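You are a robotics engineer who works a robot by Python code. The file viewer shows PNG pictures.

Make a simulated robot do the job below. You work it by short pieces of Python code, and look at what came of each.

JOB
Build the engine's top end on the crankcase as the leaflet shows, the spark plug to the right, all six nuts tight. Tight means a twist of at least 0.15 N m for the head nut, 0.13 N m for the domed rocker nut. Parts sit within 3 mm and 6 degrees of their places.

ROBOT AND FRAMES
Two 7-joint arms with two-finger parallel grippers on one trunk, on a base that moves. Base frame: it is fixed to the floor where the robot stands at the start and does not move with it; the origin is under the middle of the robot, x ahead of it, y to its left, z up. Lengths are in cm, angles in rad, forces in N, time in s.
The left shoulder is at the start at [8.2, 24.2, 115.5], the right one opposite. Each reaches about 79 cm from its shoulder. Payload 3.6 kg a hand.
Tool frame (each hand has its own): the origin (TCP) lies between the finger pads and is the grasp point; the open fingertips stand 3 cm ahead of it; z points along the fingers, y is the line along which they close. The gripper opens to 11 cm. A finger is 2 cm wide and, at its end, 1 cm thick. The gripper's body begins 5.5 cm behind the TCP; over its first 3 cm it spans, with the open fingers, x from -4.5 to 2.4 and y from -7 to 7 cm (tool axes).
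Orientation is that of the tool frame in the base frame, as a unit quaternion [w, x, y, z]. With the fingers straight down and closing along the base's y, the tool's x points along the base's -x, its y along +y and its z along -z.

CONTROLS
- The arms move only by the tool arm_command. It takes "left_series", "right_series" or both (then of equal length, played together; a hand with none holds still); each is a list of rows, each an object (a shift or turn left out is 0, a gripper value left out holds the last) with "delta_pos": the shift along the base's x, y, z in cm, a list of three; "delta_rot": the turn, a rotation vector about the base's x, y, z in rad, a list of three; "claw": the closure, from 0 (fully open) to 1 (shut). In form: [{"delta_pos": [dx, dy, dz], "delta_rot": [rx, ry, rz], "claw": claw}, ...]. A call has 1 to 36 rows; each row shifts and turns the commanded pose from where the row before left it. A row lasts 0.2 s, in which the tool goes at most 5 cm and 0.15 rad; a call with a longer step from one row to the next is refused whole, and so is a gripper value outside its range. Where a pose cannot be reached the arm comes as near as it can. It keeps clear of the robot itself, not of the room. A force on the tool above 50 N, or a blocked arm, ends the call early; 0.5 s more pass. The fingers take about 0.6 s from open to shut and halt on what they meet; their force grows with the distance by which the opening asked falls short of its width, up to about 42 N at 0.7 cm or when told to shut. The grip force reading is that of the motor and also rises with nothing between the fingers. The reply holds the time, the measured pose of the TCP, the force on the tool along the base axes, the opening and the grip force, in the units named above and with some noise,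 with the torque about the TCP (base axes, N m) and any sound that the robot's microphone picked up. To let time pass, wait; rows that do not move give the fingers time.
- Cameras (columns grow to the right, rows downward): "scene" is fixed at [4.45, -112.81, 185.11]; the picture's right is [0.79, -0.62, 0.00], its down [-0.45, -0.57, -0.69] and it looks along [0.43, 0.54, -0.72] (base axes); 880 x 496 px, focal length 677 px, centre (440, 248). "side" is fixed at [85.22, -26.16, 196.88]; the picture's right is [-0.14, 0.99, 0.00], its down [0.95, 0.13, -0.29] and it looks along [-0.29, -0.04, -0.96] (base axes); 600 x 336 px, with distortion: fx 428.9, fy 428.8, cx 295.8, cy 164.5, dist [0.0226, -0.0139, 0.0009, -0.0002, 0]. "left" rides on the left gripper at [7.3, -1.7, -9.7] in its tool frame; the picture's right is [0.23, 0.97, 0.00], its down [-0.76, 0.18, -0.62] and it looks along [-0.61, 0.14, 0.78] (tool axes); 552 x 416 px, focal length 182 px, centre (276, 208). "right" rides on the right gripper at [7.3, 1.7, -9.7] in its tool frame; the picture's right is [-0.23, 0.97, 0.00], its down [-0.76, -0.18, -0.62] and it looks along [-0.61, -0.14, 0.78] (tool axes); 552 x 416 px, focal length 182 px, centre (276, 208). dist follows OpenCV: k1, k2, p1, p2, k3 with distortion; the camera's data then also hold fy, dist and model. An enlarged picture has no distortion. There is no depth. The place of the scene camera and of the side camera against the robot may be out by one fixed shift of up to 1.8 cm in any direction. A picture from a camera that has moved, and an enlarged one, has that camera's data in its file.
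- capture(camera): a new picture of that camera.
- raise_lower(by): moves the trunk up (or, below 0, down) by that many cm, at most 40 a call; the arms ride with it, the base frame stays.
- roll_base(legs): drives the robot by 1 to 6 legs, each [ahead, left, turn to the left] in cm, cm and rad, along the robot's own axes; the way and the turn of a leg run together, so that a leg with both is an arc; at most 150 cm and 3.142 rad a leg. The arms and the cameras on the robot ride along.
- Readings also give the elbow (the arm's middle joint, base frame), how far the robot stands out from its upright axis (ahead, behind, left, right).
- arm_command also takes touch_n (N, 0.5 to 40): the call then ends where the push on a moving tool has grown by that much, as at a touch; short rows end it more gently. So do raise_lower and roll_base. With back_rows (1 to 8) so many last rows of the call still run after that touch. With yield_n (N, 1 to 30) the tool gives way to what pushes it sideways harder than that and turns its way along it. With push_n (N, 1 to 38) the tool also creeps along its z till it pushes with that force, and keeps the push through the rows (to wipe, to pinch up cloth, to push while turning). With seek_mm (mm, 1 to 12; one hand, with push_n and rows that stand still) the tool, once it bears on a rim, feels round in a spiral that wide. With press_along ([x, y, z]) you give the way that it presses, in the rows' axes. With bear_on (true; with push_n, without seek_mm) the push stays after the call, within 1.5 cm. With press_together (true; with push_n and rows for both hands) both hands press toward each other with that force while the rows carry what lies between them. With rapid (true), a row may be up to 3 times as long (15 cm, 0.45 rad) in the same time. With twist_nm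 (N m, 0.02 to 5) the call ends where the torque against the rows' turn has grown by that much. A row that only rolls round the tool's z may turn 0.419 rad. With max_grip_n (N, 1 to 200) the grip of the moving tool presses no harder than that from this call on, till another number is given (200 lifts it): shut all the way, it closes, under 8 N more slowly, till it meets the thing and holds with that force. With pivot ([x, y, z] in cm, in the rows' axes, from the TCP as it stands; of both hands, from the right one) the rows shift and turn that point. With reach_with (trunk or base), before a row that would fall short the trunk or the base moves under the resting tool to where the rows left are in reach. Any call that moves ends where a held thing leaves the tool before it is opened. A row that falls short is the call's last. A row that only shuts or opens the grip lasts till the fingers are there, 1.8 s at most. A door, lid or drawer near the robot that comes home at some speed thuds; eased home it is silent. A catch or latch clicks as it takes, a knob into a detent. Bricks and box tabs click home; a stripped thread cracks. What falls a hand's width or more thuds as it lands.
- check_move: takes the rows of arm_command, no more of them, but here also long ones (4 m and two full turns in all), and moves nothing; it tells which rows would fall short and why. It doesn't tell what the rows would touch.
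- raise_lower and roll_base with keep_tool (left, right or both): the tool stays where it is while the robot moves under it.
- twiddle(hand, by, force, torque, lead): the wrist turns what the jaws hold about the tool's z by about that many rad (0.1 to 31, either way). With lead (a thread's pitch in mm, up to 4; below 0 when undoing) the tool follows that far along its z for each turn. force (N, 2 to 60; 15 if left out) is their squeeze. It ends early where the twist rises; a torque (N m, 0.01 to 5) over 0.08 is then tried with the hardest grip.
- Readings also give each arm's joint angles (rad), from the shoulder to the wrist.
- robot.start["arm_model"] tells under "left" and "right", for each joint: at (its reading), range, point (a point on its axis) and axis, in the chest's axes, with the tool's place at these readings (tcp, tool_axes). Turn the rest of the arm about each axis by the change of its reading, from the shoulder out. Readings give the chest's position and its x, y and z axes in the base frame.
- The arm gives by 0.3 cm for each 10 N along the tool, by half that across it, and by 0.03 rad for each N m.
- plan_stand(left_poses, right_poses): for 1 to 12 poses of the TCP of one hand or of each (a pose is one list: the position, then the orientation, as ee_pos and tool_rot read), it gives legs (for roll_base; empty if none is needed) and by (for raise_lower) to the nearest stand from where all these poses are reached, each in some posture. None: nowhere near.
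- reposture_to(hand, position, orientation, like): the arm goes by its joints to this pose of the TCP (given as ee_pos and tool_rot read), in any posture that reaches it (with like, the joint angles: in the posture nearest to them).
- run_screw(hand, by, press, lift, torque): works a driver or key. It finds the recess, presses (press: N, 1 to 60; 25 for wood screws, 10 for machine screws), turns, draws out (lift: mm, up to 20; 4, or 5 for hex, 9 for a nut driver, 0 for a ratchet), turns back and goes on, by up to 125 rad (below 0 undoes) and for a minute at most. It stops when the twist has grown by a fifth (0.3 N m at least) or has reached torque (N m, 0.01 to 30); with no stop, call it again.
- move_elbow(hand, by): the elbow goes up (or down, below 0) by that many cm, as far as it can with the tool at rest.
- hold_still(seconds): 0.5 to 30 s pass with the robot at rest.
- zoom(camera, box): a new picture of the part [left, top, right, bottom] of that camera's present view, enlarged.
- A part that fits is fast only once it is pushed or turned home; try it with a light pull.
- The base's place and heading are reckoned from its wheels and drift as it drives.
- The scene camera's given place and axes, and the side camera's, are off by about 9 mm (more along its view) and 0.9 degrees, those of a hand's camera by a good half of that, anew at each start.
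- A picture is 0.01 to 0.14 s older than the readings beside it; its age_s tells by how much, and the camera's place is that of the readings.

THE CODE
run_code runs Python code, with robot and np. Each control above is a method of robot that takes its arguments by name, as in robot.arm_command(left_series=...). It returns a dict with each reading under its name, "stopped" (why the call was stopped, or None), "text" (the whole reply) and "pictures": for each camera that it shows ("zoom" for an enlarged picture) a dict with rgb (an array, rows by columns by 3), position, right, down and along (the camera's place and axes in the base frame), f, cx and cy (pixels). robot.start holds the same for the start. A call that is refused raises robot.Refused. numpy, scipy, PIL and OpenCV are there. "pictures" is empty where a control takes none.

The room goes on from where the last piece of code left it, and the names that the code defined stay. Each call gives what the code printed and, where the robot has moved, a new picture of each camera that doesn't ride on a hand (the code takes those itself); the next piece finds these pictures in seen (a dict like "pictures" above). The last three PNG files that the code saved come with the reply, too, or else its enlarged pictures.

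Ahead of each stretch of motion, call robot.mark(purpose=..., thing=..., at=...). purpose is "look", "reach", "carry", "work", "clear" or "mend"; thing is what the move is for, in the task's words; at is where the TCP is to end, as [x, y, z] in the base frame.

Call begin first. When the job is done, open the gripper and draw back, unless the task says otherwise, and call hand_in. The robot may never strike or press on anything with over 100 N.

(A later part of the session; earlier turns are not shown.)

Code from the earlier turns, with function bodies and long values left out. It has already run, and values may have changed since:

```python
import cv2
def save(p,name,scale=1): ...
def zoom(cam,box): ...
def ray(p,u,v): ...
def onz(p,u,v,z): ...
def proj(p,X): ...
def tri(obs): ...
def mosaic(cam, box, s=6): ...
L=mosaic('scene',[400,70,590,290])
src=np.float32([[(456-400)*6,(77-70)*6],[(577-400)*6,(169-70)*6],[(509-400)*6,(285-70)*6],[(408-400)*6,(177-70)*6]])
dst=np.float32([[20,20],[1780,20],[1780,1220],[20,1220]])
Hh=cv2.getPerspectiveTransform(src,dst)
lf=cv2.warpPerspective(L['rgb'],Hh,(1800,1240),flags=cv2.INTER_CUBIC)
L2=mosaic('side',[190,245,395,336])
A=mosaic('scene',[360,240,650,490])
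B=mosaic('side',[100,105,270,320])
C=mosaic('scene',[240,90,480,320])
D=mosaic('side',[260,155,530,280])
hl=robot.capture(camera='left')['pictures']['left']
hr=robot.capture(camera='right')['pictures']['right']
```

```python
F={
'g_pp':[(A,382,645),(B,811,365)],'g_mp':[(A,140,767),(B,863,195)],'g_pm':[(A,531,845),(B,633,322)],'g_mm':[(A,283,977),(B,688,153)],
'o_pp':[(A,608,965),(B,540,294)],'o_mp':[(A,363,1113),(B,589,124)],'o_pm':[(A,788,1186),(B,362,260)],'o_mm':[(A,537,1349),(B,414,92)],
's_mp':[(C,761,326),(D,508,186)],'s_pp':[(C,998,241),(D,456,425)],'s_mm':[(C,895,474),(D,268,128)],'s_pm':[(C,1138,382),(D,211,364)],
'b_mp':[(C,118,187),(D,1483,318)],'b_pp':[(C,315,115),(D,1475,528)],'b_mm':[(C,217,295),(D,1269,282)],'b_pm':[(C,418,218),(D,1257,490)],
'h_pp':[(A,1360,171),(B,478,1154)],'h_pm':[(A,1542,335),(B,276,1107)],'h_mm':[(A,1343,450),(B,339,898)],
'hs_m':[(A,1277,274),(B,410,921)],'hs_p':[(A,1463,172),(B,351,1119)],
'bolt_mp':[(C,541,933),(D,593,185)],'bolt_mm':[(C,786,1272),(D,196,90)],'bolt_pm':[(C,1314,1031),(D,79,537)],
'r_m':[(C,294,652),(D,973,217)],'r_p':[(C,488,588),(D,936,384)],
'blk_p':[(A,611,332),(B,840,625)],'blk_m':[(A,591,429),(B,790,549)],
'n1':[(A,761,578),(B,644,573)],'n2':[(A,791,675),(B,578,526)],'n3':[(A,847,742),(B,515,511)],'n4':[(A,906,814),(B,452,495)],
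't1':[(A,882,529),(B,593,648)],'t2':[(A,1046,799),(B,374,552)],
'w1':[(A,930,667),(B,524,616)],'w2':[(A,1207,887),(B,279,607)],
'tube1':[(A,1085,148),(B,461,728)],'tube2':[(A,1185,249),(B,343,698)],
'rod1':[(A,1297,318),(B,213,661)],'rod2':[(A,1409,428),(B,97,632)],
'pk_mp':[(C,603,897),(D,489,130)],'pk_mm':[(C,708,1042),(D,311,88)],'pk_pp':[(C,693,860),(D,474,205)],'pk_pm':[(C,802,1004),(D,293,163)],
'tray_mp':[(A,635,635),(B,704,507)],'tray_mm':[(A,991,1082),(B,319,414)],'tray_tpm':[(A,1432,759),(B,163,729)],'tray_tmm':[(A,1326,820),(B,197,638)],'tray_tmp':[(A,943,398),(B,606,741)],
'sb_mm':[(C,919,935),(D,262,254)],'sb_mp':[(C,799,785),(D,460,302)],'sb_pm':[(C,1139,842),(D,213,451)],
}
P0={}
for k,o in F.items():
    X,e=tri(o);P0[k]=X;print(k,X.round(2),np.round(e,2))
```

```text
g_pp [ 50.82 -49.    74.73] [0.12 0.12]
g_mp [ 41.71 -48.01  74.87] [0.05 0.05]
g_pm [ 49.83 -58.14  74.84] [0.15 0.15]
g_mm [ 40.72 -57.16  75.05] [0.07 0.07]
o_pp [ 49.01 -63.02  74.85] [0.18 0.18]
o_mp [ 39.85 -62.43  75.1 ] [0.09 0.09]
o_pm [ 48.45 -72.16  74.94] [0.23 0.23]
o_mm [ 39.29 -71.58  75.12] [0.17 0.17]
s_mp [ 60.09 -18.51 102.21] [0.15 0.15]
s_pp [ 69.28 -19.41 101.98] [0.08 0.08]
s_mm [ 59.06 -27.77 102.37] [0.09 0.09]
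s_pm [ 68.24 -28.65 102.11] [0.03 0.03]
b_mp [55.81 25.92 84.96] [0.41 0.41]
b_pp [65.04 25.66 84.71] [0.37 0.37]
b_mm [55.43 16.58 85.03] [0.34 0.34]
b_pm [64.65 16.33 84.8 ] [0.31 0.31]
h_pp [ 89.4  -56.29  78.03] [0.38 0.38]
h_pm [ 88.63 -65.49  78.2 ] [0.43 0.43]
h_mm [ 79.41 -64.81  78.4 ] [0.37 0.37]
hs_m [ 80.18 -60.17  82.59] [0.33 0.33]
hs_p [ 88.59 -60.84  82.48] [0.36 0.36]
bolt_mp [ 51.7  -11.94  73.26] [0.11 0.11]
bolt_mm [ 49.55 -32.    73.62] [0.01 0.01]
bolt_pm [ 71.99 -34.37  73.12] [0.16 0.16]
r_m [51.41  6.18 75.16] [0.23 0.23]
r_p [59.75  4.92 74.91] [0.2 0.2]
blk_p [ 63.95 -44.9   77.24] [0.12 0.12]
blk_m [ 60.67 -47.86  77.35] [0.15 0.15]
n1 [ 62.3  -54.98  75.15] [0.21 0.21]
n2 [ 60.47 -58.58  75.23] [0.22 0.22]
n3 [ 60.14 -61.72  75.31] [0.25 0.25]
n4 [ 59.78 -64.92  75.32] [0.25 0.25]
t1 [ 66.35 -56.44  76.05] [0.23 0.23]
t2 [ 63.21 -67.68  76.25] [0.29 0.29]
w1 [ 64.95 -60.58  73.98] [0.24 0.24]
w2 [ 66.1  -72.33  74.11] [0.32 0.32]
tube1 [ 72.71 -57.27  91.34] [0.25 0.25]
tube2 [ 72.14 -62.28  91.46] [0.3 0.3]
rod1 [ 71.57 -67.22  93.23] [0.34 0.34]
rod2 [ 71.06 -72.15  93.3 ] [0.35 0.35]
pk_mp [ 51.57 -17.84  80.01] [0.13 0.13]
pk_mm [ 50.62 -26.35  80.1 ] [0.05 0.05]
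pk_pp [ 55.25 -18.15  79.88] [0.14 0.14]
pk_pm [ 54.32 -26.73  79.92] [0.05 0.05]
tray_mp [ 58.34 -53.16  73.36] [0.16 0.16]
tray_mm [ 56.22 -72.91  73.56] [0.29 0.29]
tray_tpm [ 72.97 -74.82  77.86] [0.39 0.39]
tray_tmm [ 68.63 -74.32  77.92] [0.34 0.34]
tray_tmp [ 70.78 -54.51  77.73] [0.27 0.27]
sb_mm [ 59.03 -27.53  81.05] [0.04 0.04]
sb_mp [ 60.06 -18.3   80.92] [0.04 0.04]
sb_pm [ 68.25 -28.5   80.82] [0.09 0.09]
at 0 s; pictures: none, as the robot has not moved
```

```python
G1=mosaic('scene',[160,120,320,275]); G2=mosaic('scene',[135,0,265,95])
im=np.zeros((930,960+780,3),np.uint8); im[:,:960]=G1['rgb']; im[:570,960:]=G2['rgb']; save(im,'a.png')
G3=mosaic('side',[240,0,330,55]); G4=mosaic('side',[400,0,530,100])
im=np.zeros((600,540+780,3),np.uint8); im[:330,:540]=G3['rgb']; im[:,540:]=G4['rgb']; save(im,'b.png',1.3)
for k,v in robot.start.items():
    if k not in('pictures','arm_model','text'): print(k,v)
import inspect
print([m for m in dir(robot) if not m.startswith('_')])
```

```text
stopped None
time 0.0
left_ee_pos [41.06, -1.87, 123.02]
left_tool_rot [0.001, -0.001, 1.0, 0.001]
left_force [0.4, -0.2, -1.5]
left_moment [-0.02, -0.03, 0.02]
left_gripper_width 11.0
left_grasp_force 0.1
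left_joint angles [2.456, 0.117, -1.611, 1.403, -1.618, 2.138, -2.555]
left_elbow [31.87, 24.89, 135.84]
right_ee_pos [29.6, -37.13, 114.12]
right_tool_rot [0.0, -0.001, 1.0, 0.001]
right_force [-0.2, -0.6, 0.5]
right_moment [-0.01, 0.03, -0.01]
right_gripper_width 11.02
right_grasp_force 0.1
right_joint angles [0.562, 2.424, -0.161, 2.276, 2.861, -1.581, 0.819]
right_elbow [1.84, -44.84, 138.25]
trunk travel left (down, up) [-27.2, 49.1]
robot x, y, heading [-0.14, 0.28, 0.0]
stands out [46.9, 27.0, 30.9, 52.6]
chest position [6.39, -0.05, 115.89]
chest axes [[0.9847, 0.0, -0.1745], [0.0, 1.0, 0.0002], [0.1745, -0.0002, 0.9847]]
['Refused', 'start']
at 0 s; pictures: a.png, b.png
```

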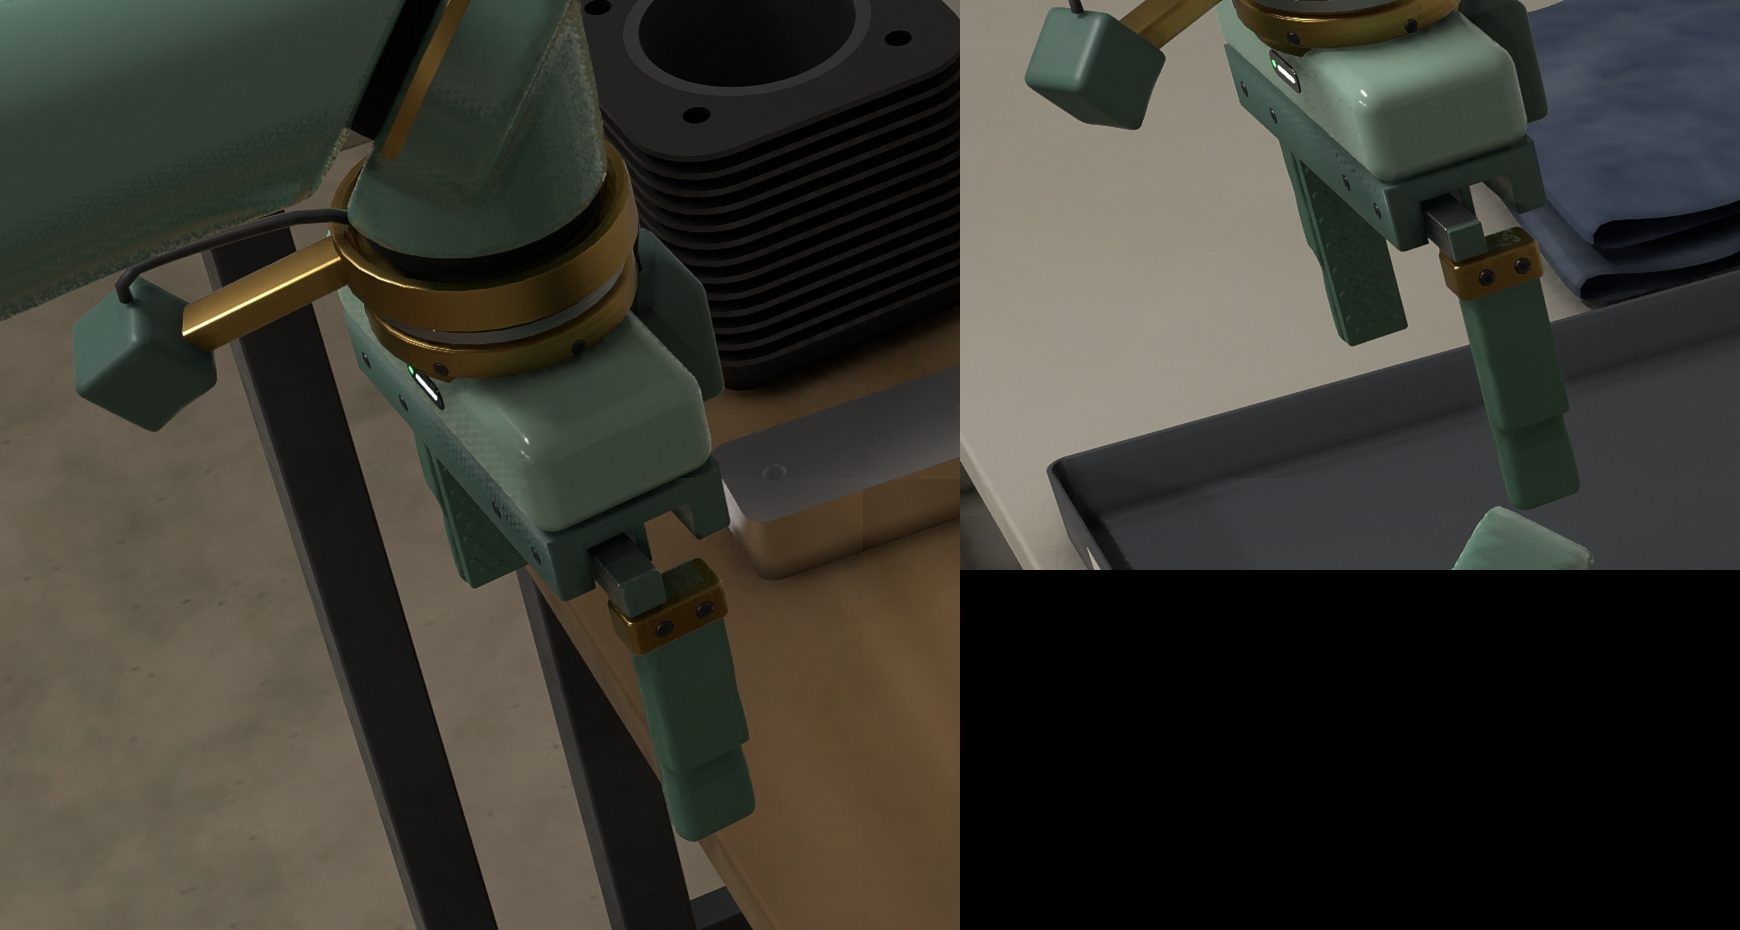

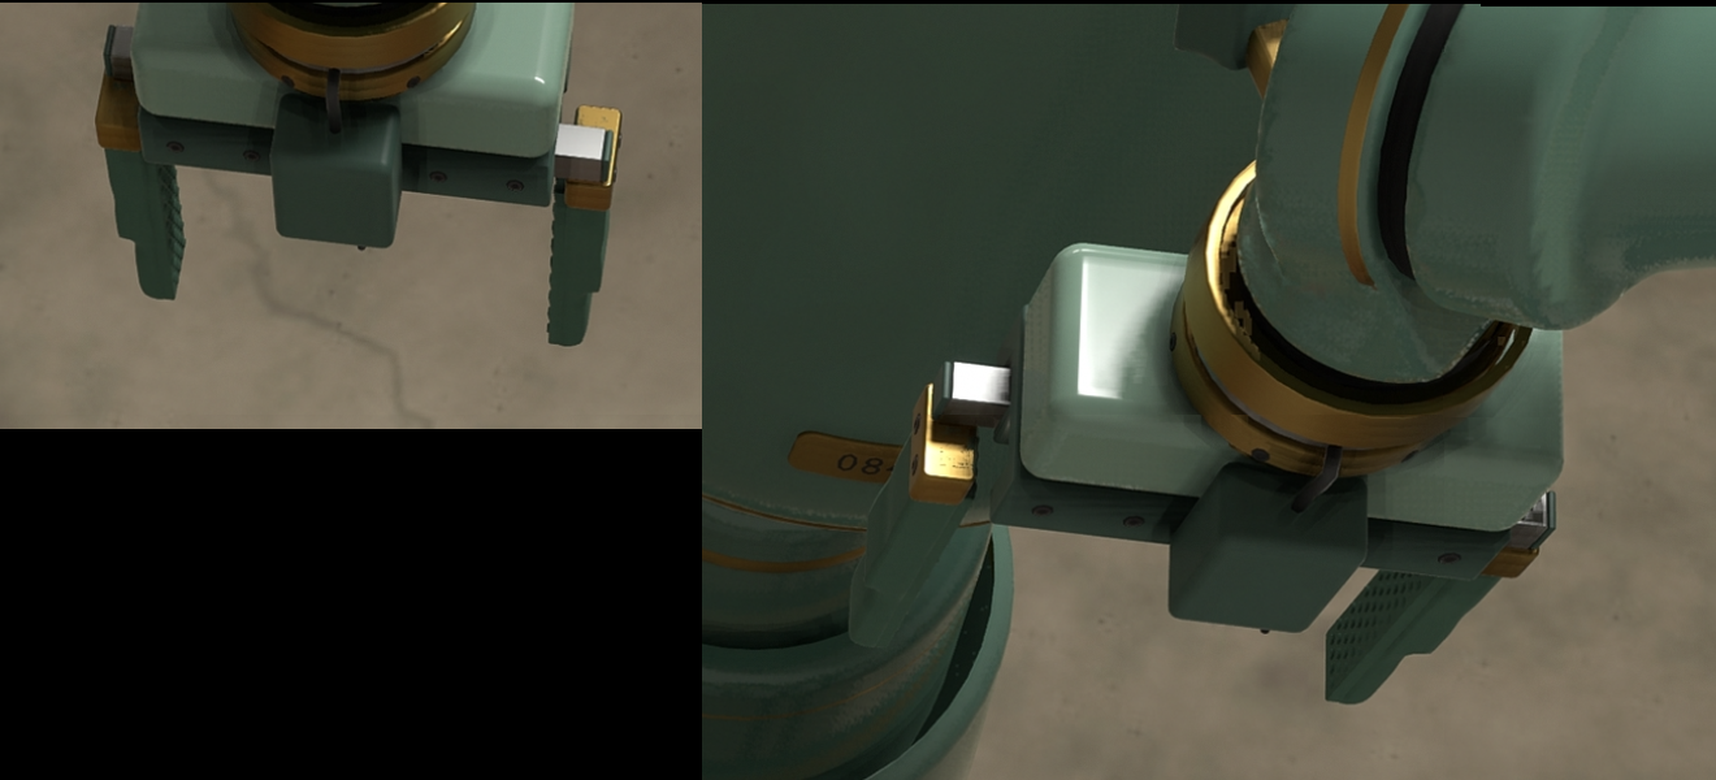

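```python
HL0=mosaic('left',[0,10,370,225],5); save(HL0,'a.png')
HR0=mosaic('right',[150,135,552,255],5); save(HR0,'b.png')
for q in (HL0,HR0): print({k:v for k,v in q.items() if k!='rgb'})
```

```text
{'position': array([ 33.81,  -3.69, 132.64]), 'right': array([-2.267e-01,  9.740e-01,  9.000e-04]), 'down': array([0.7622, 0.1768, 0.6228]), 'along': array([ 0.6063,  0.1418, -0.7824]), 'f': 911.5, 'cx': 1380.0, 'cy': 990.0}
{'position': array([ 22.24, -35.42, 123.79]), 'right': array([ 2.273e-01,  9.738e-01, -4.000e-04]), 'down': array([ 0.7621, -0.1778,  0.6225]), 'along': array([ 0.6062, -0.1418, -0.7826]), 'f': 911.5, 'cx': 630.0, 'cy': 365.0}
at 0 s; pictures: a.png
```

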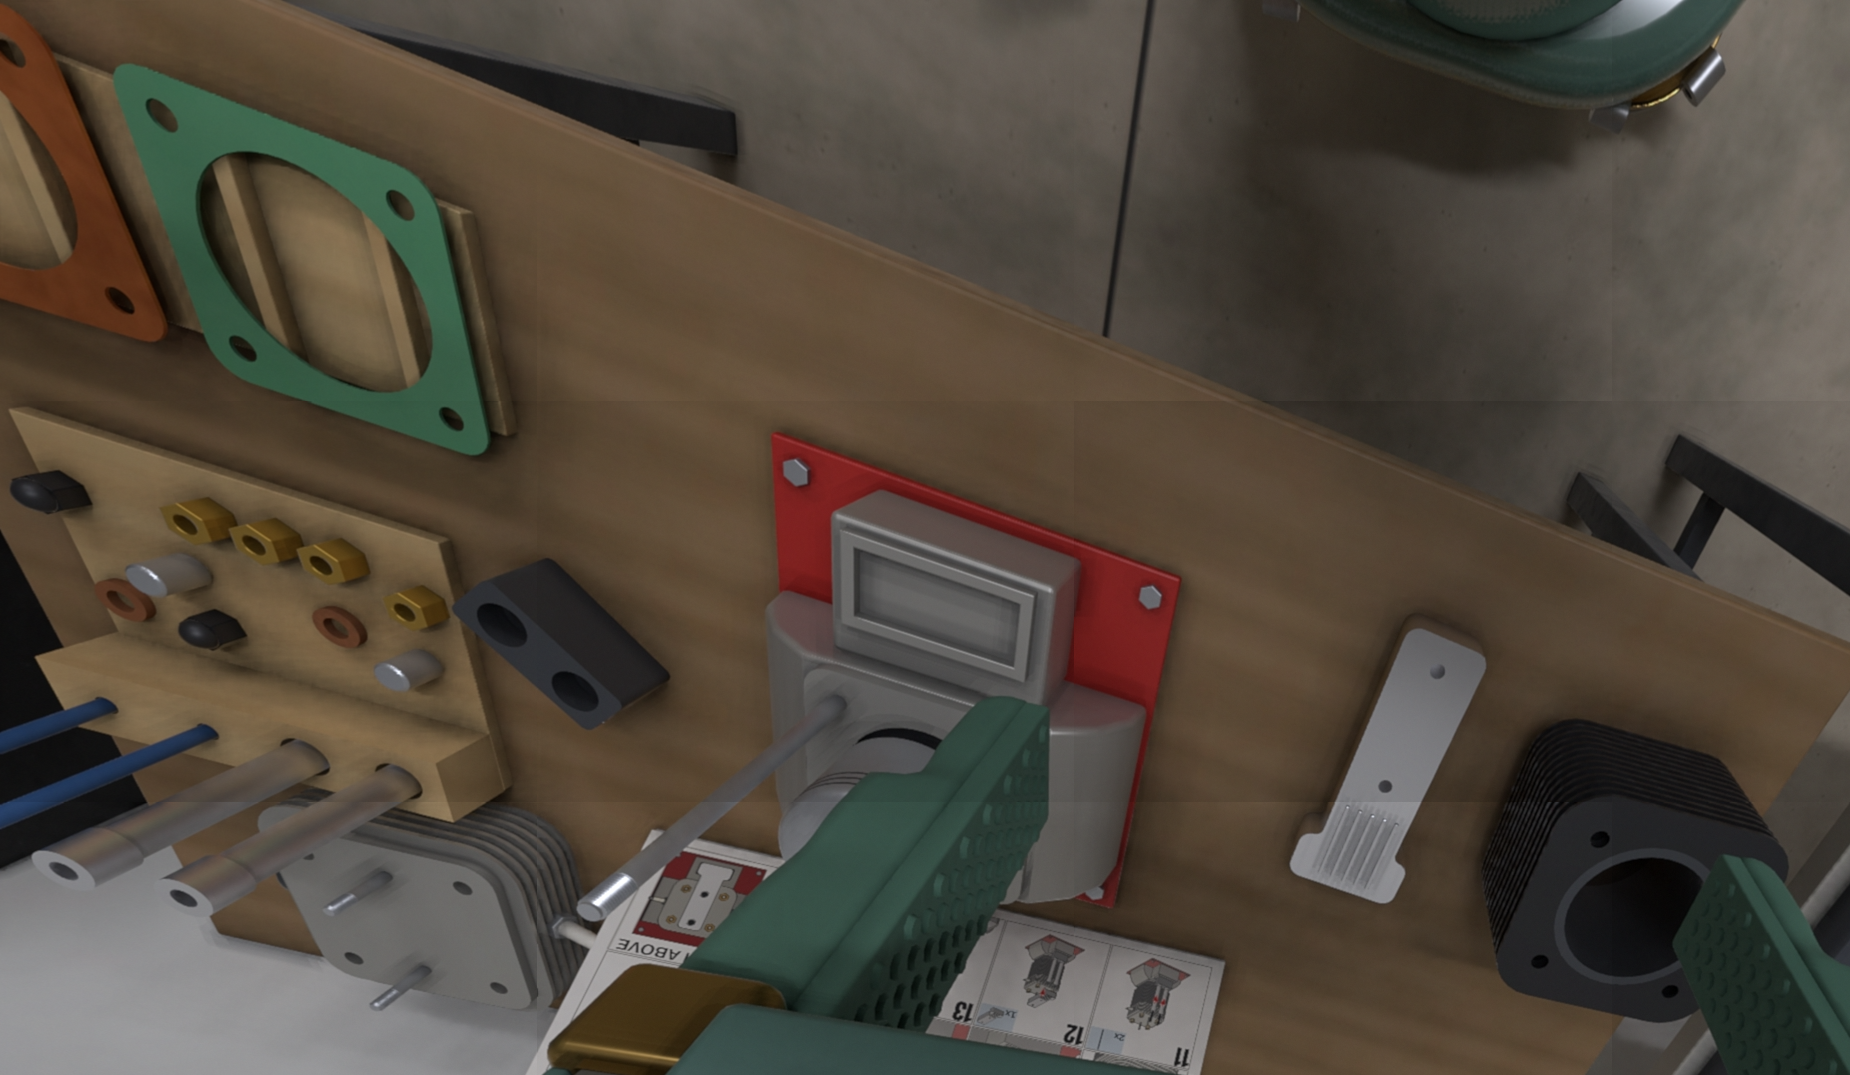

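```python
save(HR0['rgb'][:,:1950],'b.png')
```

```text
at 0 s; pictures: b.png
```

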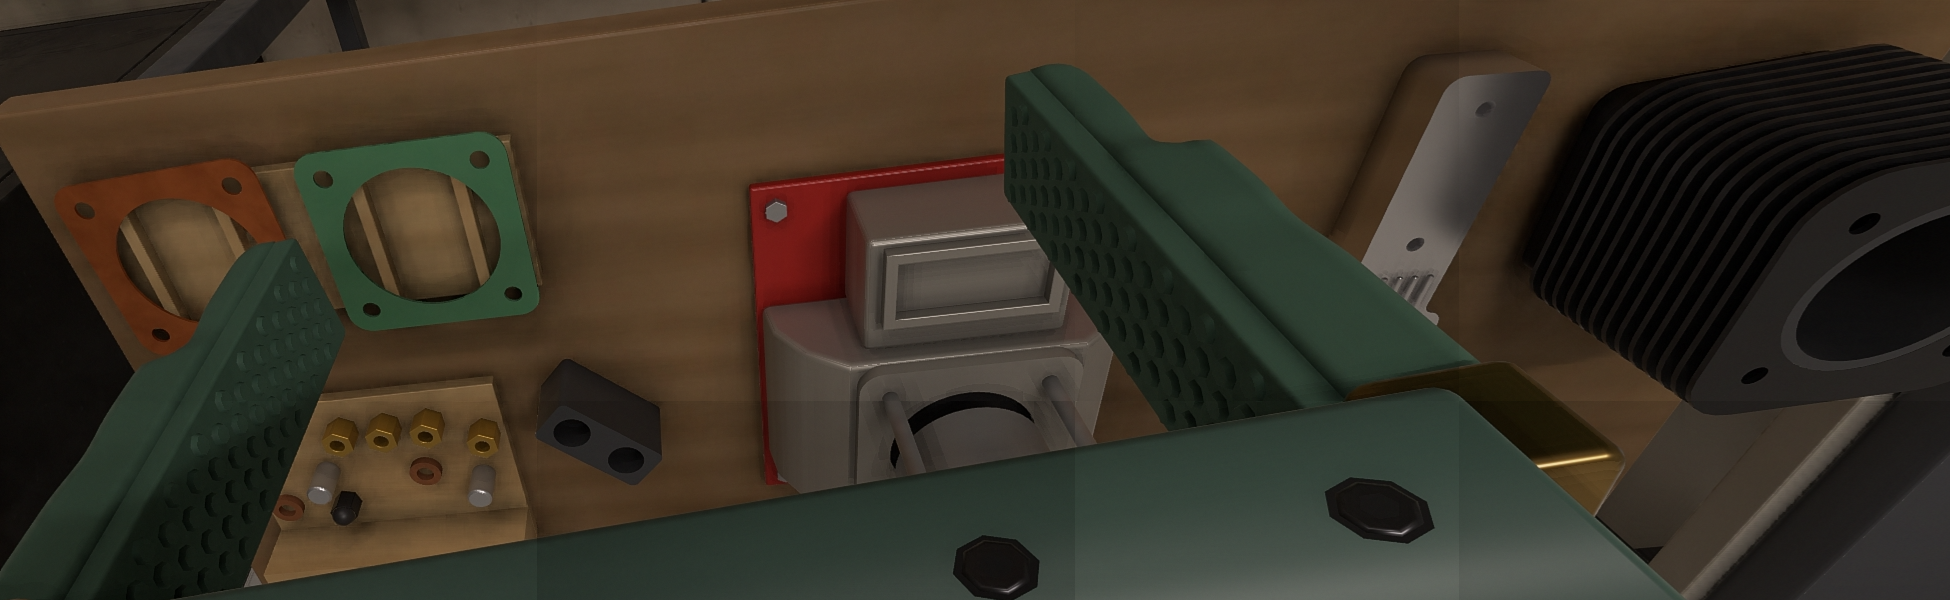

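```python
for i in range(4):
    r=robot.capture(camera='right'); p=r['pictures']['right']
    print({k:v for k,v in r.items() if k!='pictures'}, p['position'],p['right'],p['along'])
z=zoom('right',[200,150,292,219]); print({k:v for k,v in z.items() if k!='rgb'},z['rgb'].shape)
z=zoom('side',[100,150,200,206]); print({k:v for k,v in z.items() if k!='rgb'},z['rgb'].shape)
z=zoom('side',[100,150,130,166]); print({k:v for k,v in z.items() if k!='rgb'},z['rgb'].shape)
try:
    r=robot.check_move(right_series=[{'delta_pos':[10,0,-10]}]); print(r)
except Exception as e: print(e)
```

```text
{'stopped': None, 'text': 'taken', 'taken': ''} [ 22.24 -35.42 123.79] [ 2.273e-01  9.738e-01 -4.000e-04] [ 0.6062 -0.1418 -0.7826]
{'stopped': None, 'text': 'taken', 'taken': ''} [ 22.24 -35.42 123.79] [ 2.273e-01  9.738e-01 -4.000e-04] [ 0.6062 -0.1418 -0.7826]
{'stopped': None, 'text': 'taken', 'taken': ''} [ 22.24 -35.42 123.79] [ 2.273e-01  9.738e-01 -4.000e-04] [ 0.6062 -0.1418 -0.7826]
{'stopped': None, 'text': 'taken', 'taken': ''} [ 22.24 -35.42 123.79] [ 2.273e-01  9.738e-01 -4.000e-04] [ 0.6062 -0.1418 -0.7826]
{'position': array([ 22.24, -35.42, 123.79]), 'right': array([ 2.273e-01,  9.738e-01, -4.000e-04]), 'down': array([ 0.7621, -0.1778,  0.6225]), 'along': array([ 0.6062, -0.1418, -0.7826]), 'f': 1093.5, 'cx': 456.0, 'cy': 349.0, 'age_s': 0.036} (416, 552, 3)
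{'position': array([ 85.22, -26.16, 196.88]), 'right': array([-0.136 ,  0.9907,  0.    ]), 'down': array([ 0.947 ,  0.1301, -0.2936]), 'along': array([-0.2909, -0.0399, -0.9559]), 'f': 2546.8, 'cx': 1162.7, 'cy': 85.9, 'age_s': 0.036} (332, 600, 3)
{'position': array([ 85.22, -26.16, 196.88]), 'right': array([-0.136 ,  0.9907,  0.    ]), 'down': array([ 0.947 ,  0.1301, -0.2936]), 'along': array([-0.2909, -0.0399, -0.9559]), 'f': 6651.0, 'cx': 3092.5, 'cy': 267.3, 'age_s': 0.036} (332, 600, 3)
{'stopped': None, 'text': 'every row is in reach', 'every row is in reach': '', 'pictures': {}}
at 0 s; pictures: scene, side, 103_zoom.png, 104_zoom.png, 105_zoom.png
```

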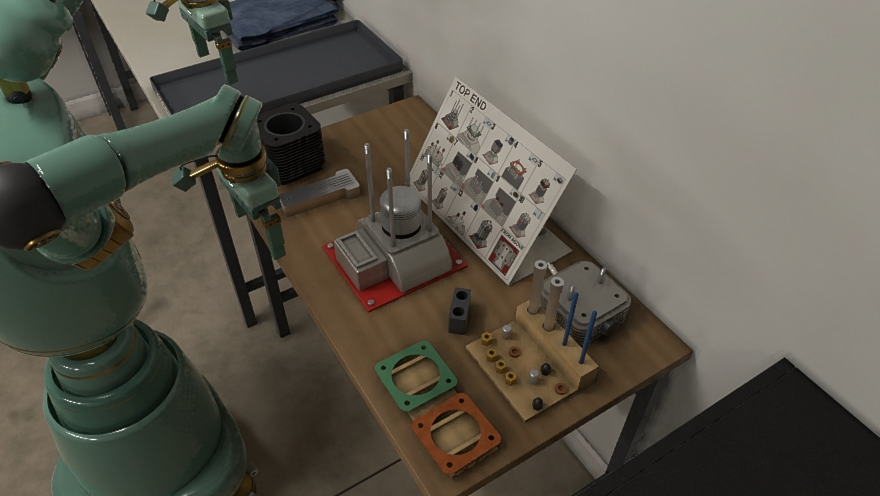

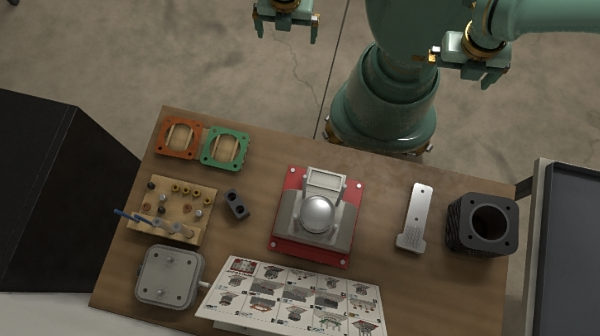

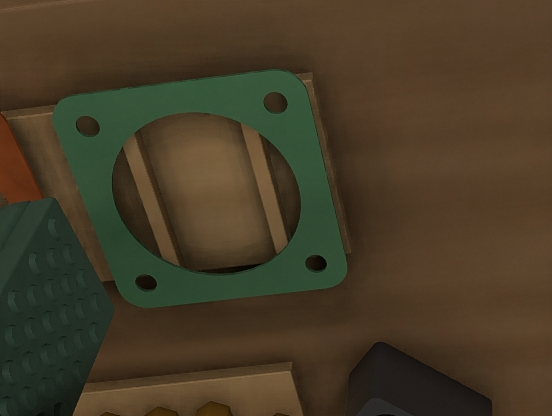

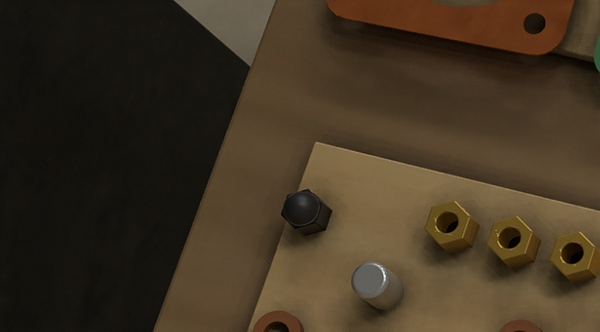

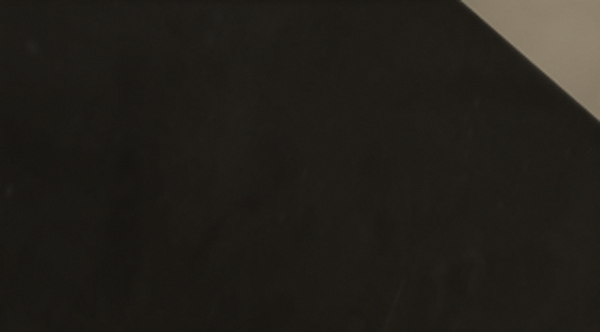

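```python
from scipy.spatial.transform import Rotation as Rot
from scipy.optimize import least_squares
np.set_printoptions(suppress=True,precision=3,linewidth=160)
def q2R(q): return Rot.from_quat([q[1],q[2],q[3],q[0]]).as_matrix()
def R2q(R): 
    q=Rot.from_matrix(R).as_quat(); return [float(q[3]),float(q[0]),float(q[1]),float(q[2])]
def rv(v): return Rot.from_rotvec(v).as_matrix()
def Rz(a): return rv([0,0,a])
def camR(p):
    M=np.stack([p['right'],p['down'],p['along']],1); U,_,Vt=np.linalg.svd(M); return U@Vt
for q,c in ((A,'scene'),(C,'scene'),(G1,'scene'),(G2,'scene'),(B,'side'),(D,'side'),(G3,'side'),(G4,'side'),(HL0,'left'),(HR0,'right')): q['cam']=c; q['ep']=0
for h,q in (('left',HL0),('right',HR0)):
    Rt=q2R(robot.start[h+'_tool_rot']); print(h,Rt.T@(q['position']-robot.start[h+'_ee_pos']),'\n',Rt.T@camR(q))
hl={'g_mm':(162,115),'g_mp':(400,204),'g_pm':(243,348),'g_pp':(452,418),'o_mp':(11,50),'o_pp':(120,299),'bolt_mm':(795,471),'bolt_mp':(1150,597),'r_m':(1437,671),'r_p':(1385,786),'b_mm':(1600,839),'b_pm':(1540,961),'b_pp':(1670,991),'blk_m':(502,625),'blk_p':(575,691),'n1':(408,609),'n2':(322,564),'n3':(254,543),'n4':(185,522),'t1':(393,676),'t2':(146,579),'w1':(336,627),'w2':(121,600),'tube1':(184,897),'tube2':(61,869),'s_mm':(591,911),'h_pp':(498,988),'h_pm':(354,958),'hs_m':(329,910),'hs_p':(377,1005),'pk_mm':(856,548),'pk_mp':(1020,603),'pk_pp':(1014,668),'pk_pm':(854,616),'tray_mm':(10,408),'tray_mp':(445,541),'tray_tmm':(36,657),'tray_tmp':(437,763)}
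hr={'g_mm':(323,179),'g_mp':(479,160),'g_pm':(371,310),'g_pp':(513,293),'o_mm':(85,210),'o_mp':(231,186),'o_pm':(160,334),'bolt_mm':(776,212),'r_m':(1484,109),'r_p':(1415,244),'b_mm':(1865,223),'b_pm':(1755,376),'blk_m':(572,432),'blk_p':(626,460),'n1':(483,444),'n2':(425,434),'n3':(381,439),'n4':(337,445),'t1':(480,496),'t2':(319,494),'w1':(425,473),'w2':(288,509),'pk_mm':(898,266),'pk_pm':(894,320),'pk_pp':(1049,301),'tray_mp':(493,384)}
for k,v in hl.items(): F[k].append((HL0,)+v)
for k,v in hr.items(): F[k].append((HR0,)+v)
F['h_mp']=[(B,537,942),(HL0,462,888)]; P0['h_mp']=tri(F['h_mp'])[0]
HL0b=mosaic('left',[120,205,440,290],5); HR0b=mosaic('right',[115,220,480,300],5)
HL0b['cam']='left';HR0b['cam']='right';HL0b['ep']=HR0b['ep']=0
im=np.zeros((425+400,1825,3),np.uint8); im[:425,:1600]=HL0b['rgb']; im[425:]=HR0b['rgb']; save(im,'a.png')
```

```text
left [ 7.234 -1.786 -9.638] 
 [[ 0.225 -0.764 -0.605]
 [ 0.974  0.177  0.139]
 [ 0.001 -0.621  0.784]]
right [ 7.357  1.744 -9.667] 
 [[-0.229 -0.762 -0.606]
 [ 0.973 -0.178 -0.145]
 [ 0.002 -0.623  0.782]]
at 0 s; pictures: a.png
```

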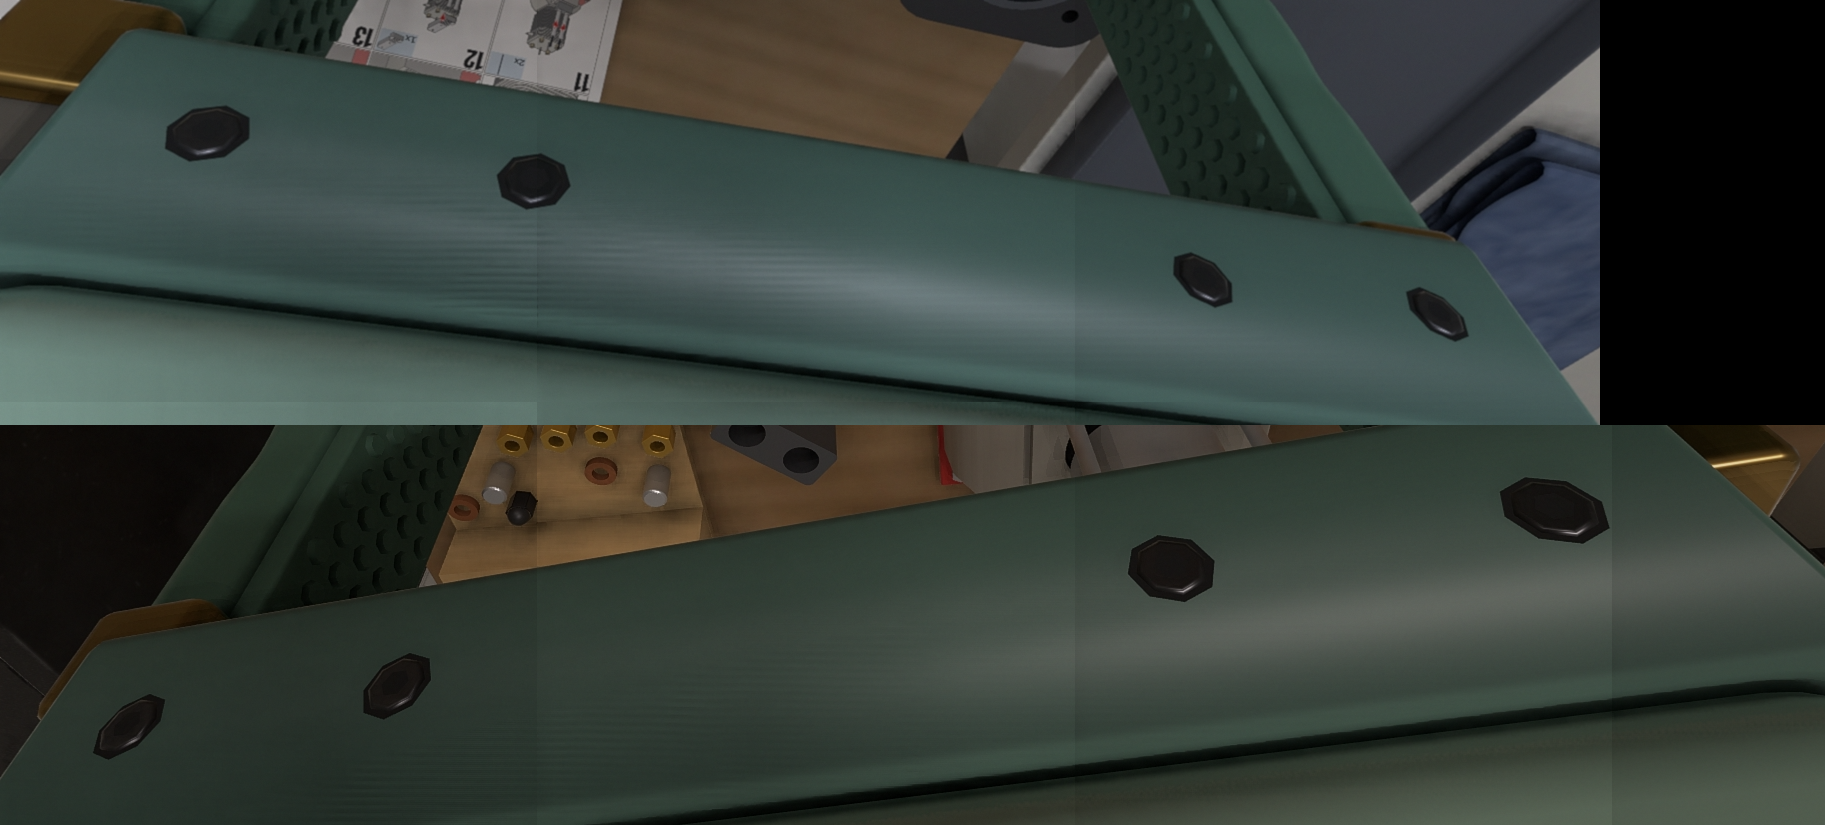

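```python
def mountR(h):
    s=1 if h=='right' else -1; a=np.radians(13.12)*s; b=np.radians(38.51)
    rad=np.array([np.cos(a),np.sin(a),0]); right=np.array([-np.sin(a),np.cos(a),0])
    along=-rad*np.sin(b)+np.array([0,0,np.cos(b)]); down=np.cross(along,right)
    return np.stack([right,down,along],1), rad*7.5+np.array([0,0,-9.66])
def toolpose(p):
    Rm,tm=mountR(p['cam']); Rt=camR(p)@Rm.T
    return np.array(p['position'])-Rt@tm, Rt
TP0={'left':toolpose(HL0),'right':toolpose(HR0)}
print(TP0)
# gripper features: name -> function of params
GP0=np.array([2.3,4.6,2.5,-6.2, 0.55,1.6,-4.7, 0.95])
def gfeat(n,g,w=11.0):
    k=n[0]
    if k=='sc': return np.array([n[1]*g[0], {-2:-g[1],-1:-g[2],1:g[2],2:g[1]}[n[2]], g[3]])
    if k=='gb': return np.array([n[1]*g[4], n[2]*(w/2+g[5]), g[6]])
    if k=='tip': return np.array([n[1]*g[7], n[2]*w/2, 3.0])
GO=[] # (view, toolpose, name, u, v, sigma, width)
def addg(view,tp,lst,sig=1.5,w=11.0):
    for n,u,v in lst: GO.append((view,tp,n,u,v,sig*(3 if n[0]=='tip' else 1),w))
addg(HL0b,TP0['left'],[(('sc',1,-2),208,133),(('sc',1,-1),533.5,181),(('sc',1,1),1203,280),(('sc',1,2),1437,314)],3)
addg(HR0b,TP0['right'],[(('sc',1,-2),129,727-425),(('sc',1,-1),397,686-425),(('sc',1,1),1171,568-425),(('sc',1,2),1554,510-425)],3)
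addg(HL0,TP0['left'],[(('tip',1,-1),1049,707),(('tip',-1,-1),1047,822),(('tip',1,1),1722,857),(('tip',-1,1),1673,947)])
addg(HR0,TP0['right'],[(('tip',1,1),1005,77),(('tip',-1,1),1004,194),(('tip',1,-1),294,240),(('tip',-1,-1),346,326)])
addg(G1,TP0['right'],[(('sc',1,2),366,358),(('sc',1,1),403,402),(('sc',1,-1),497,510),(('sc',1,-2),537,554),(('gb',1,-1),664,628),(('gb',-1,-1),704,609),(('tip',1,1),474,587)])
addg(G2,TP0['left'],[(('sc',1,2),284,88),(('sc',1,1),313,115),(('sc',1,-1),386,182),(('sc',1,-2),417,210),(('gb',1,-1),526,277),(('gb',-1,-1),562,265),(('tip',1,1),390,345),(('tip',-1,1),447,326)])
addg(G3,TP0['right'],[(('sc',-1,j),u/1.3,v/1.3) for j,u,v in((-2,175,147),(-1,251,155),(1,438,176),(2,515,185))])
addg(G4,TP0['left'],[(('sc',-1,j),(u-702)/1.3,v/1.3) for j,u,v in((-2,1042,510),(-1,1133,521),(2,1449,558))]+[(('tip',-1,1),(1326-702)/1.3,699/1.3)])
CAMS=['scene','side','left','right']
CAL={c:np.zeros(6) for c in CAMS}
EP={0:np.zeros(3)}   # epoch: reading frame -> world (dx,dy,dyaw about the engine)
PIV=np.array([64.,-23.5,0])
def r2w(X,e): return Rz(e[2])@(np.asarray(X,float)-PIV)+PIV+np.array([e[0],e[1],0])
def w2r(X,e): return Rz(-e[2])@(np.asarray(X,float)-PIV-np.array([e[0],e[1],0]))+PIV
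def fix(p,cal=None,ep=None):
    cal=cal or CAL; ep=ep or EP
    if '_R' not in p: p['_R']=camR(p)
    c=cal[p['cam']]; R0=p['_R']; R=R0@rv(c[3:]); t=np.array(p['position'])+R0@c[:3]
    if p['cam'] in('left','right'):
        e=ep[p['ep']]; R=Rz(e[2])@R; t=r2w(t,e)
    q={k:p[k] for k in('f','cx','cy','rgb','fy','dist') if k in p}
    q.update(position=t,right=R[:,0],down=R[:,1],along=R[:,2]); return q
LEVEL=[['g_pp','g_mp','g_pm','g_mm','o_pp','o_mp','o_pm','o_mm'],['s_mp','s_pp','s_mm','s_pm'],['b_mp','b_pp','b_mm','b_pm'],['h_pp','h_pm','h_mm','h_mp'],['bolt_mp','bolt_mm','bolt_pm'],['r_m','r_p'],['n1','n2','n3','n4'],['t1','t2'],['w1','w2'],['tube1','tube2'],['pk_mp','pk_mm','pk_pp','pk_pm'],['tray_mp','tray_mm'],['hs_m','hs_p']]
VERT=[('s_mm','sb_mm'),('s_mp','sb_mp'),('s_pm','sb_pm')]
PW=dict(P0); GP=GP0.copy()
def bundle(verbose=True):
    global CAL,PW,GP,EP
    names=[k for k in F if len(F[k])>=2]
    for k in names:
        if k not in PW: PW[k]=tri([(fix(p),u,v) for p,u,v in F[k]])[0]
    eps=[e for e in EP if e!=0]
    x0=np.concatenate([np.concatenate([CAL[c] for c in CAMS]),GP]+[EP[e] for e in eps]+[PW[k] for k in names])
    n0=24+len(GP)+3*len(eps)
    views={}
    for i,k in enumerate(names):
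        for p,u,v in F[k]: views.setdefault(id(p),(p,[],[]));views[id(p)][1].append(i);views[id(p)][2].append((u,v))
    ix={k:i for i,k in enumerate(names)}
    def un(x):
        cal={c:x[6*i:6*i+6] for i,c in enumerate(CAMS)}; g=x[24:24+len(GP)]
        ep={0:np.zeros(3)}; ep.update({e:x[24+len(GP)+3*i:24+len(GP)+3*i+3] for i,e in enumerate(eps)})
        return cal,g,ep,x[n0:].reshape(-1,3)
    def res(x,lab=None):
        cal,g,ep,X=un(x); r=[]; fx={}
        def FX(p):
            if id(p) not in fx: fx[id(p)]=fix(p,cal,ep)
            return fx[id(p)]
        for p,ii,uv in views.values():
            d=(proj(FX(p),X[ii])-np.array(uv))/p.get('sig',1.0); r.append(d.ravel())
            if lab is not None: lab+= [(p['cam'],names[i],d[j].round(1)) for j,i in enumerate(ii)]
        for view,tp,n,u,v,s,w in GO:
            e=ep[view.get('ep',0)]
            d=(proj(FX(view),r2w(tp[0]+tp[1]@gfeat(n,g,w),e))-[u,v])/s; r.append(d)
            if lab is not None: lab.append((view['cam'],n,d.round(1)))
        for L_ in LEVEL:
            z=X[[ix[k] for k in L_ if k in ix],2]; r.append((z-z.mean())/0.02)
        for a,b in VERT: r.append((X[ix[a],:2]-X[ix[b],:2])/0.05)
        for c in CAMS:
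            s=(1.3,0.012) if c in('scene','side') else (0.35,0.007)
            r.append(cal[c][:3]/s[0]); r.append(cal[c][3:]/s[1])
        for e in eps: r.append(ep[e]/np.array([2,2,0.05]))
        return np.concatenate(r)
    s=least_squares(res,x0,loss='soft_l1',f_scale=1.5,x_scale='jac',max_nfev=30)
    cal,g,ep,X=un(s.x); CAL={c:cal[c].copy() for c in cal}; GP=g.copy(); EP={e:ep[e].copy() for e in ep}
    PW.update({k:X[i].copy() for k,i in ix.items()})
    lab=[]; r=res(s.x,lab)
    if verbose:
        print('rms',np.sqrt((r**2).mean())); 
        for c in CAMS: print(c,CAL[c][:3],np.degrees(CAL[c][3:]))
        print('grip',GP,'ep',EP); print([l for l in lab if np.abs(l[2]).max()>2])
    return s
s=bundle()
cov=np.linalg.inv(s.jac.T@s.jac); print('sd',np.sqrt(np.diag(cov))[:24].reshape(4,6), np.sqrt(np.diag(cov))[32+24:32+27])
for k in PW: print(k,PW[k].round(2),end='; ')
```

```text
{'left': (array([ 41.114,  -1.981, 122.981]), array([[-1.   ,  0.   , -0.   ],
       [ 0.   ,  1.   ,  0.001],
       [ 0.   ,  0.001, -1.   ]])), 'right': (array([ 29.541, -37.128, 114.129]), array([[-1.,  0., -0.],
       [ 0.,  1., -0.],
       [ 0., -0., -1.]]))}
rms 0.751492809516772
scene [ 0.827 -0.039 -2.283] [ 0.309  0.263 -0.245]
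side [-0.834  0.434 -0.19 ] [ 0.082 -0.245  0.128]
left [-0.309  0.45  -0.641] [-0.197  0.527 -0.054]
right [-0.211  0.426  0.154] [ 0.494 -0.16   0.53 ]
grip [ 2.307  4.563  2.504 -6.33   0.548  1.586 -4.733  0.933] ep {0: array([0., 0., 0.])}
[('left', 'b_pm', array([-3.2, -0.2])), ('left', 'n1', array([-1.9,  2.4])), ('left', 'tray_mp', array([-5.4,  1. ])), ('right', 'b_pm', array([-5.4, -0.1])), ('scene', 'b_pm', array([2.3, 2. ])), ('side', 'b_pm', array([-4.9, -0.4]))]
sd [[0.123 0.108 0.128 0.001 0.001 0.001]
 [0.092 0.117 0.087 0.001 0.001 0.001]
 [0.014 0.034 0.048 0.001 0.001 0.001]
 [0.013 0.034 0.046 0.001 0.001 0.001]] [0.045 0.041 0.064]
g_pp [ 51.68 -50.18  76.07]; g_mp [ 42.56 -49.2   76.08]; g_pm [ 50.7  -59.31  76.07]; g_mm [ 41.59 -58.32  76.08]; o_pp [ 49.84 -64.2   76.07]; o_mp [ 40.73 -63.58  76.07]; o_pm [ 49.27 -73.36  76.07]; o_mm [ 40.11 -72.76  76.07]; s_mp [ 60.91 -19.73 103.84]; s_pp [ 70.04 -20.7  103.83]; s_mm [ 59.93 -28.84 103.84]; s_pm [ 69.04 -29.82 103.83]; b_mp [56.61 23.95 86.95]; b_pp [65.74 23.54 86.95]; b_mm [56.23 14.8  86.96]; b_pm [65.38 14.2  86.95]; h_pp [ 90.06 -57.5   79.95]; h_pm [ 89.35 -66.65  79.95]; h_mm [ 80.2  -65.96  79.96]; hs_m [ 80.93 -61.34  84.25]; hs_p [ 89.3  -61.98  84.23]; bolt_mp [ 52.57 -13.43  75.06]; bolt_mm [ 50.42 -33.28  75.07]; bolt_pm [ 72.74 -35.71  75.06]; r_m [52.27  4.5  76.99]; r_p [60.55  3.18 76.98]; blk_p [ 64.8  -46.11  78.83]; blk_m [ 61.52 -49.03  78.82]; n1 [ 63.13 -56.13  76.59]; n2 [ 61.3  -59.75  76.6 ]; n3 [ 60.95 -62.91  76.61]; n4 [ 60.61 -66.1   76.61]; t1 [ 67.16 -57.62  77.55]; t2 [ 64.04 -68.84  77.56]; w1 [ 65.78 -61.76  75.41]; w2 [ 66.94 -73.5   75.41]; tube1 [ 73.54 -58.35  92.84]; tube2 [ 72.97 -63.36  92.86]; rod1 [ 72.41 -68.28  94.58]; rod2 [ 71.9  -73.22  94.6 ]; pk_mp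 [ 52.43 -19.19  81.58]; pk_mm [ 51.53 -27.58  81.58]; pk_pp [ 56.09 -19.54  81.58]; pk_pm [ 55.2  -28.04  81.57]; tray_mp [ 59.22 -54.31  74.73]; tray_mm [ 57.06 -74.11  74.74]; tray_tpm [ 73.79 -75.98  79.25]; tray_tmm [ 69.47 -75.49  79.27]; tray_tmp [ 71.62 -55.65  79.25]; sb_mm [ 59.89 -28.82  82.7 ]; sb_mp [ 60.89 -19.69  82.69]; sb_pm [ 69.03 -29.81  82.63]; h_mp [ 80.9  -56.8   79.96];
at 0 s; pictures: none, as the robot has not moved
```

```python
def T(*obs,show=None):
    X,e=tri([(fix(p),u,v) for p,u,v in obs])
    if show: print(show,X.round(2),np.round(e,2))
    return X
def Z(p,u,v,z): return onz(fix(p),u,v,z)
T((B,899,206),(HL0,472,210),(HR0,509,135),show='board front left top')
T((B,846,386),(HL0,503,431),show='board back left top')
print('board front right',Z(A,553,1416,74.7),Z(A,553,1430,74.0))
T((A,1074,31),show=None) if 0 else None
T((B,380,3),(HR0,12,97),show='table corner')
for z in (73.9,):
    print('edge',Z(B,1020,146,z),Z(B,380,3,z),Z(D,1527,186,z),Z(D,750,10,z),Z(C,1072,31,z))
def ortho(p,c,z,half,s=40,yaw=0):
    # picture up = +x, left = +y (turned by yaw)
    n=int(2*half*s); i=(np.arange(n)-n/2+.5)/s
    a,b=np.meshgrid(-i,-i,indexing='ij')
    X=np.stack([c[0]+a*np.cos(yaw)-b*np.sin(yaw),c[1]+a*np.sin(yaw)+b*np.cos(yaw),np.full_like(a,z)],-1)
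    uv=proj(fix(p),X.reshape(-1,3)).reshape(n,n,2).astype(np.float32)
    return cv2.remap(p['rgb'],uv[...,0],uv[...,1],cv2.INTER_CUBIC)
def grid(im,half,s,step=1):
    im=im.copy(); n=im.shape[0]
    for a in np.arange(-int(half),int(half)+1,step):
        for b in np.arange(-int(half),int(half)+1,step):
            cv2.circle(im,(int(round(n/2+a*s-.5)),int(round(n/2+b*s-.5))),2 if a==0 or b==0 else 1,(0,255,255),-1)
    return im
def gain(im,g=0.6): return (255*(im/255.)**g).astype(np.uint8)
def sq(pre):
    P=np.array([PW[pre+s] for s in('_pp','_pm','_mp','_mm')]); c=P.mean(0)
    ex=(P[0]+P[1]-P[2]-P[3])/2; ey=(P[0]-P[1]+P[2]-P[3])/2
    return c,(np.arctan2(ex[1],ex[0])+np.arctan2(-ey[0],ey[1]))/2,np.linalg.norm(ex),np.linalg.norm(ey)
for p_ in('g','o','s','b','h','pk'): print(p_,sq(p_))
row=[]
for pre,v in(('g',A),('b',D),('h',B)):
    c,y,_,_=sq(pre); row.append(grid(gain(ortho(v,c,c[2],8,40,y)),8,40))
save(np.hstack(row),'a.png')
```

```text
board front left top [ 42.3  -47.54  74.15] [0.09 0.1  0.07]
board back left top [ 52.14 -48.58  74.86] [0.09 0.09]
board front right [ 39.612 -74.146  74.7  ] [ 39.564 -74.226  74.   ]
table corner [ 33.97 -76.86  71.38] [0.66 0.66]
edge [ 38.071 -42.042  73.9  ] [ 34.594 -76.478  73.9  ] [46.193 32.186 73.9  ] [42.196 -6.303 73.9  ] [107.076  24.991  73.9  ]
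g (array([ 46.635, -54.254,  76.074]), np.float64(-0.10696456141012792), np.float64(9.167006296655153), np.float64(9.177062044620829))
o (array([ 44.988, -68.476,  76.068]), np.float64(-0.06574446984655136), np.float64(9.154860428040251), np.float64(9.190362367833698))
s (array([ 64.982, -24.772, 103.835]), np.float64(-0.10737156723603017), np.float64(9.168126862488727), np.float64(9.169521565720569))
b (array([60.988, 19.124, 86.954]), np.float64(-0.04736284456558805), np.float64(9.157122220418055), np.float64(9.2540208116661))
h (array([ 85.129, -61.728,  79.956]), np.float64(-0.0763167657958064), np.float64(9.182457024628667), np.float64(9.183073494868905))
pk (array([ 53.812, -23.587,  81.577]), np.float64(-0.10795660605457594), np.float64(3.6847095510591004), np.float64(8.490876015743817))
at 0 s; pictures: a.png
```

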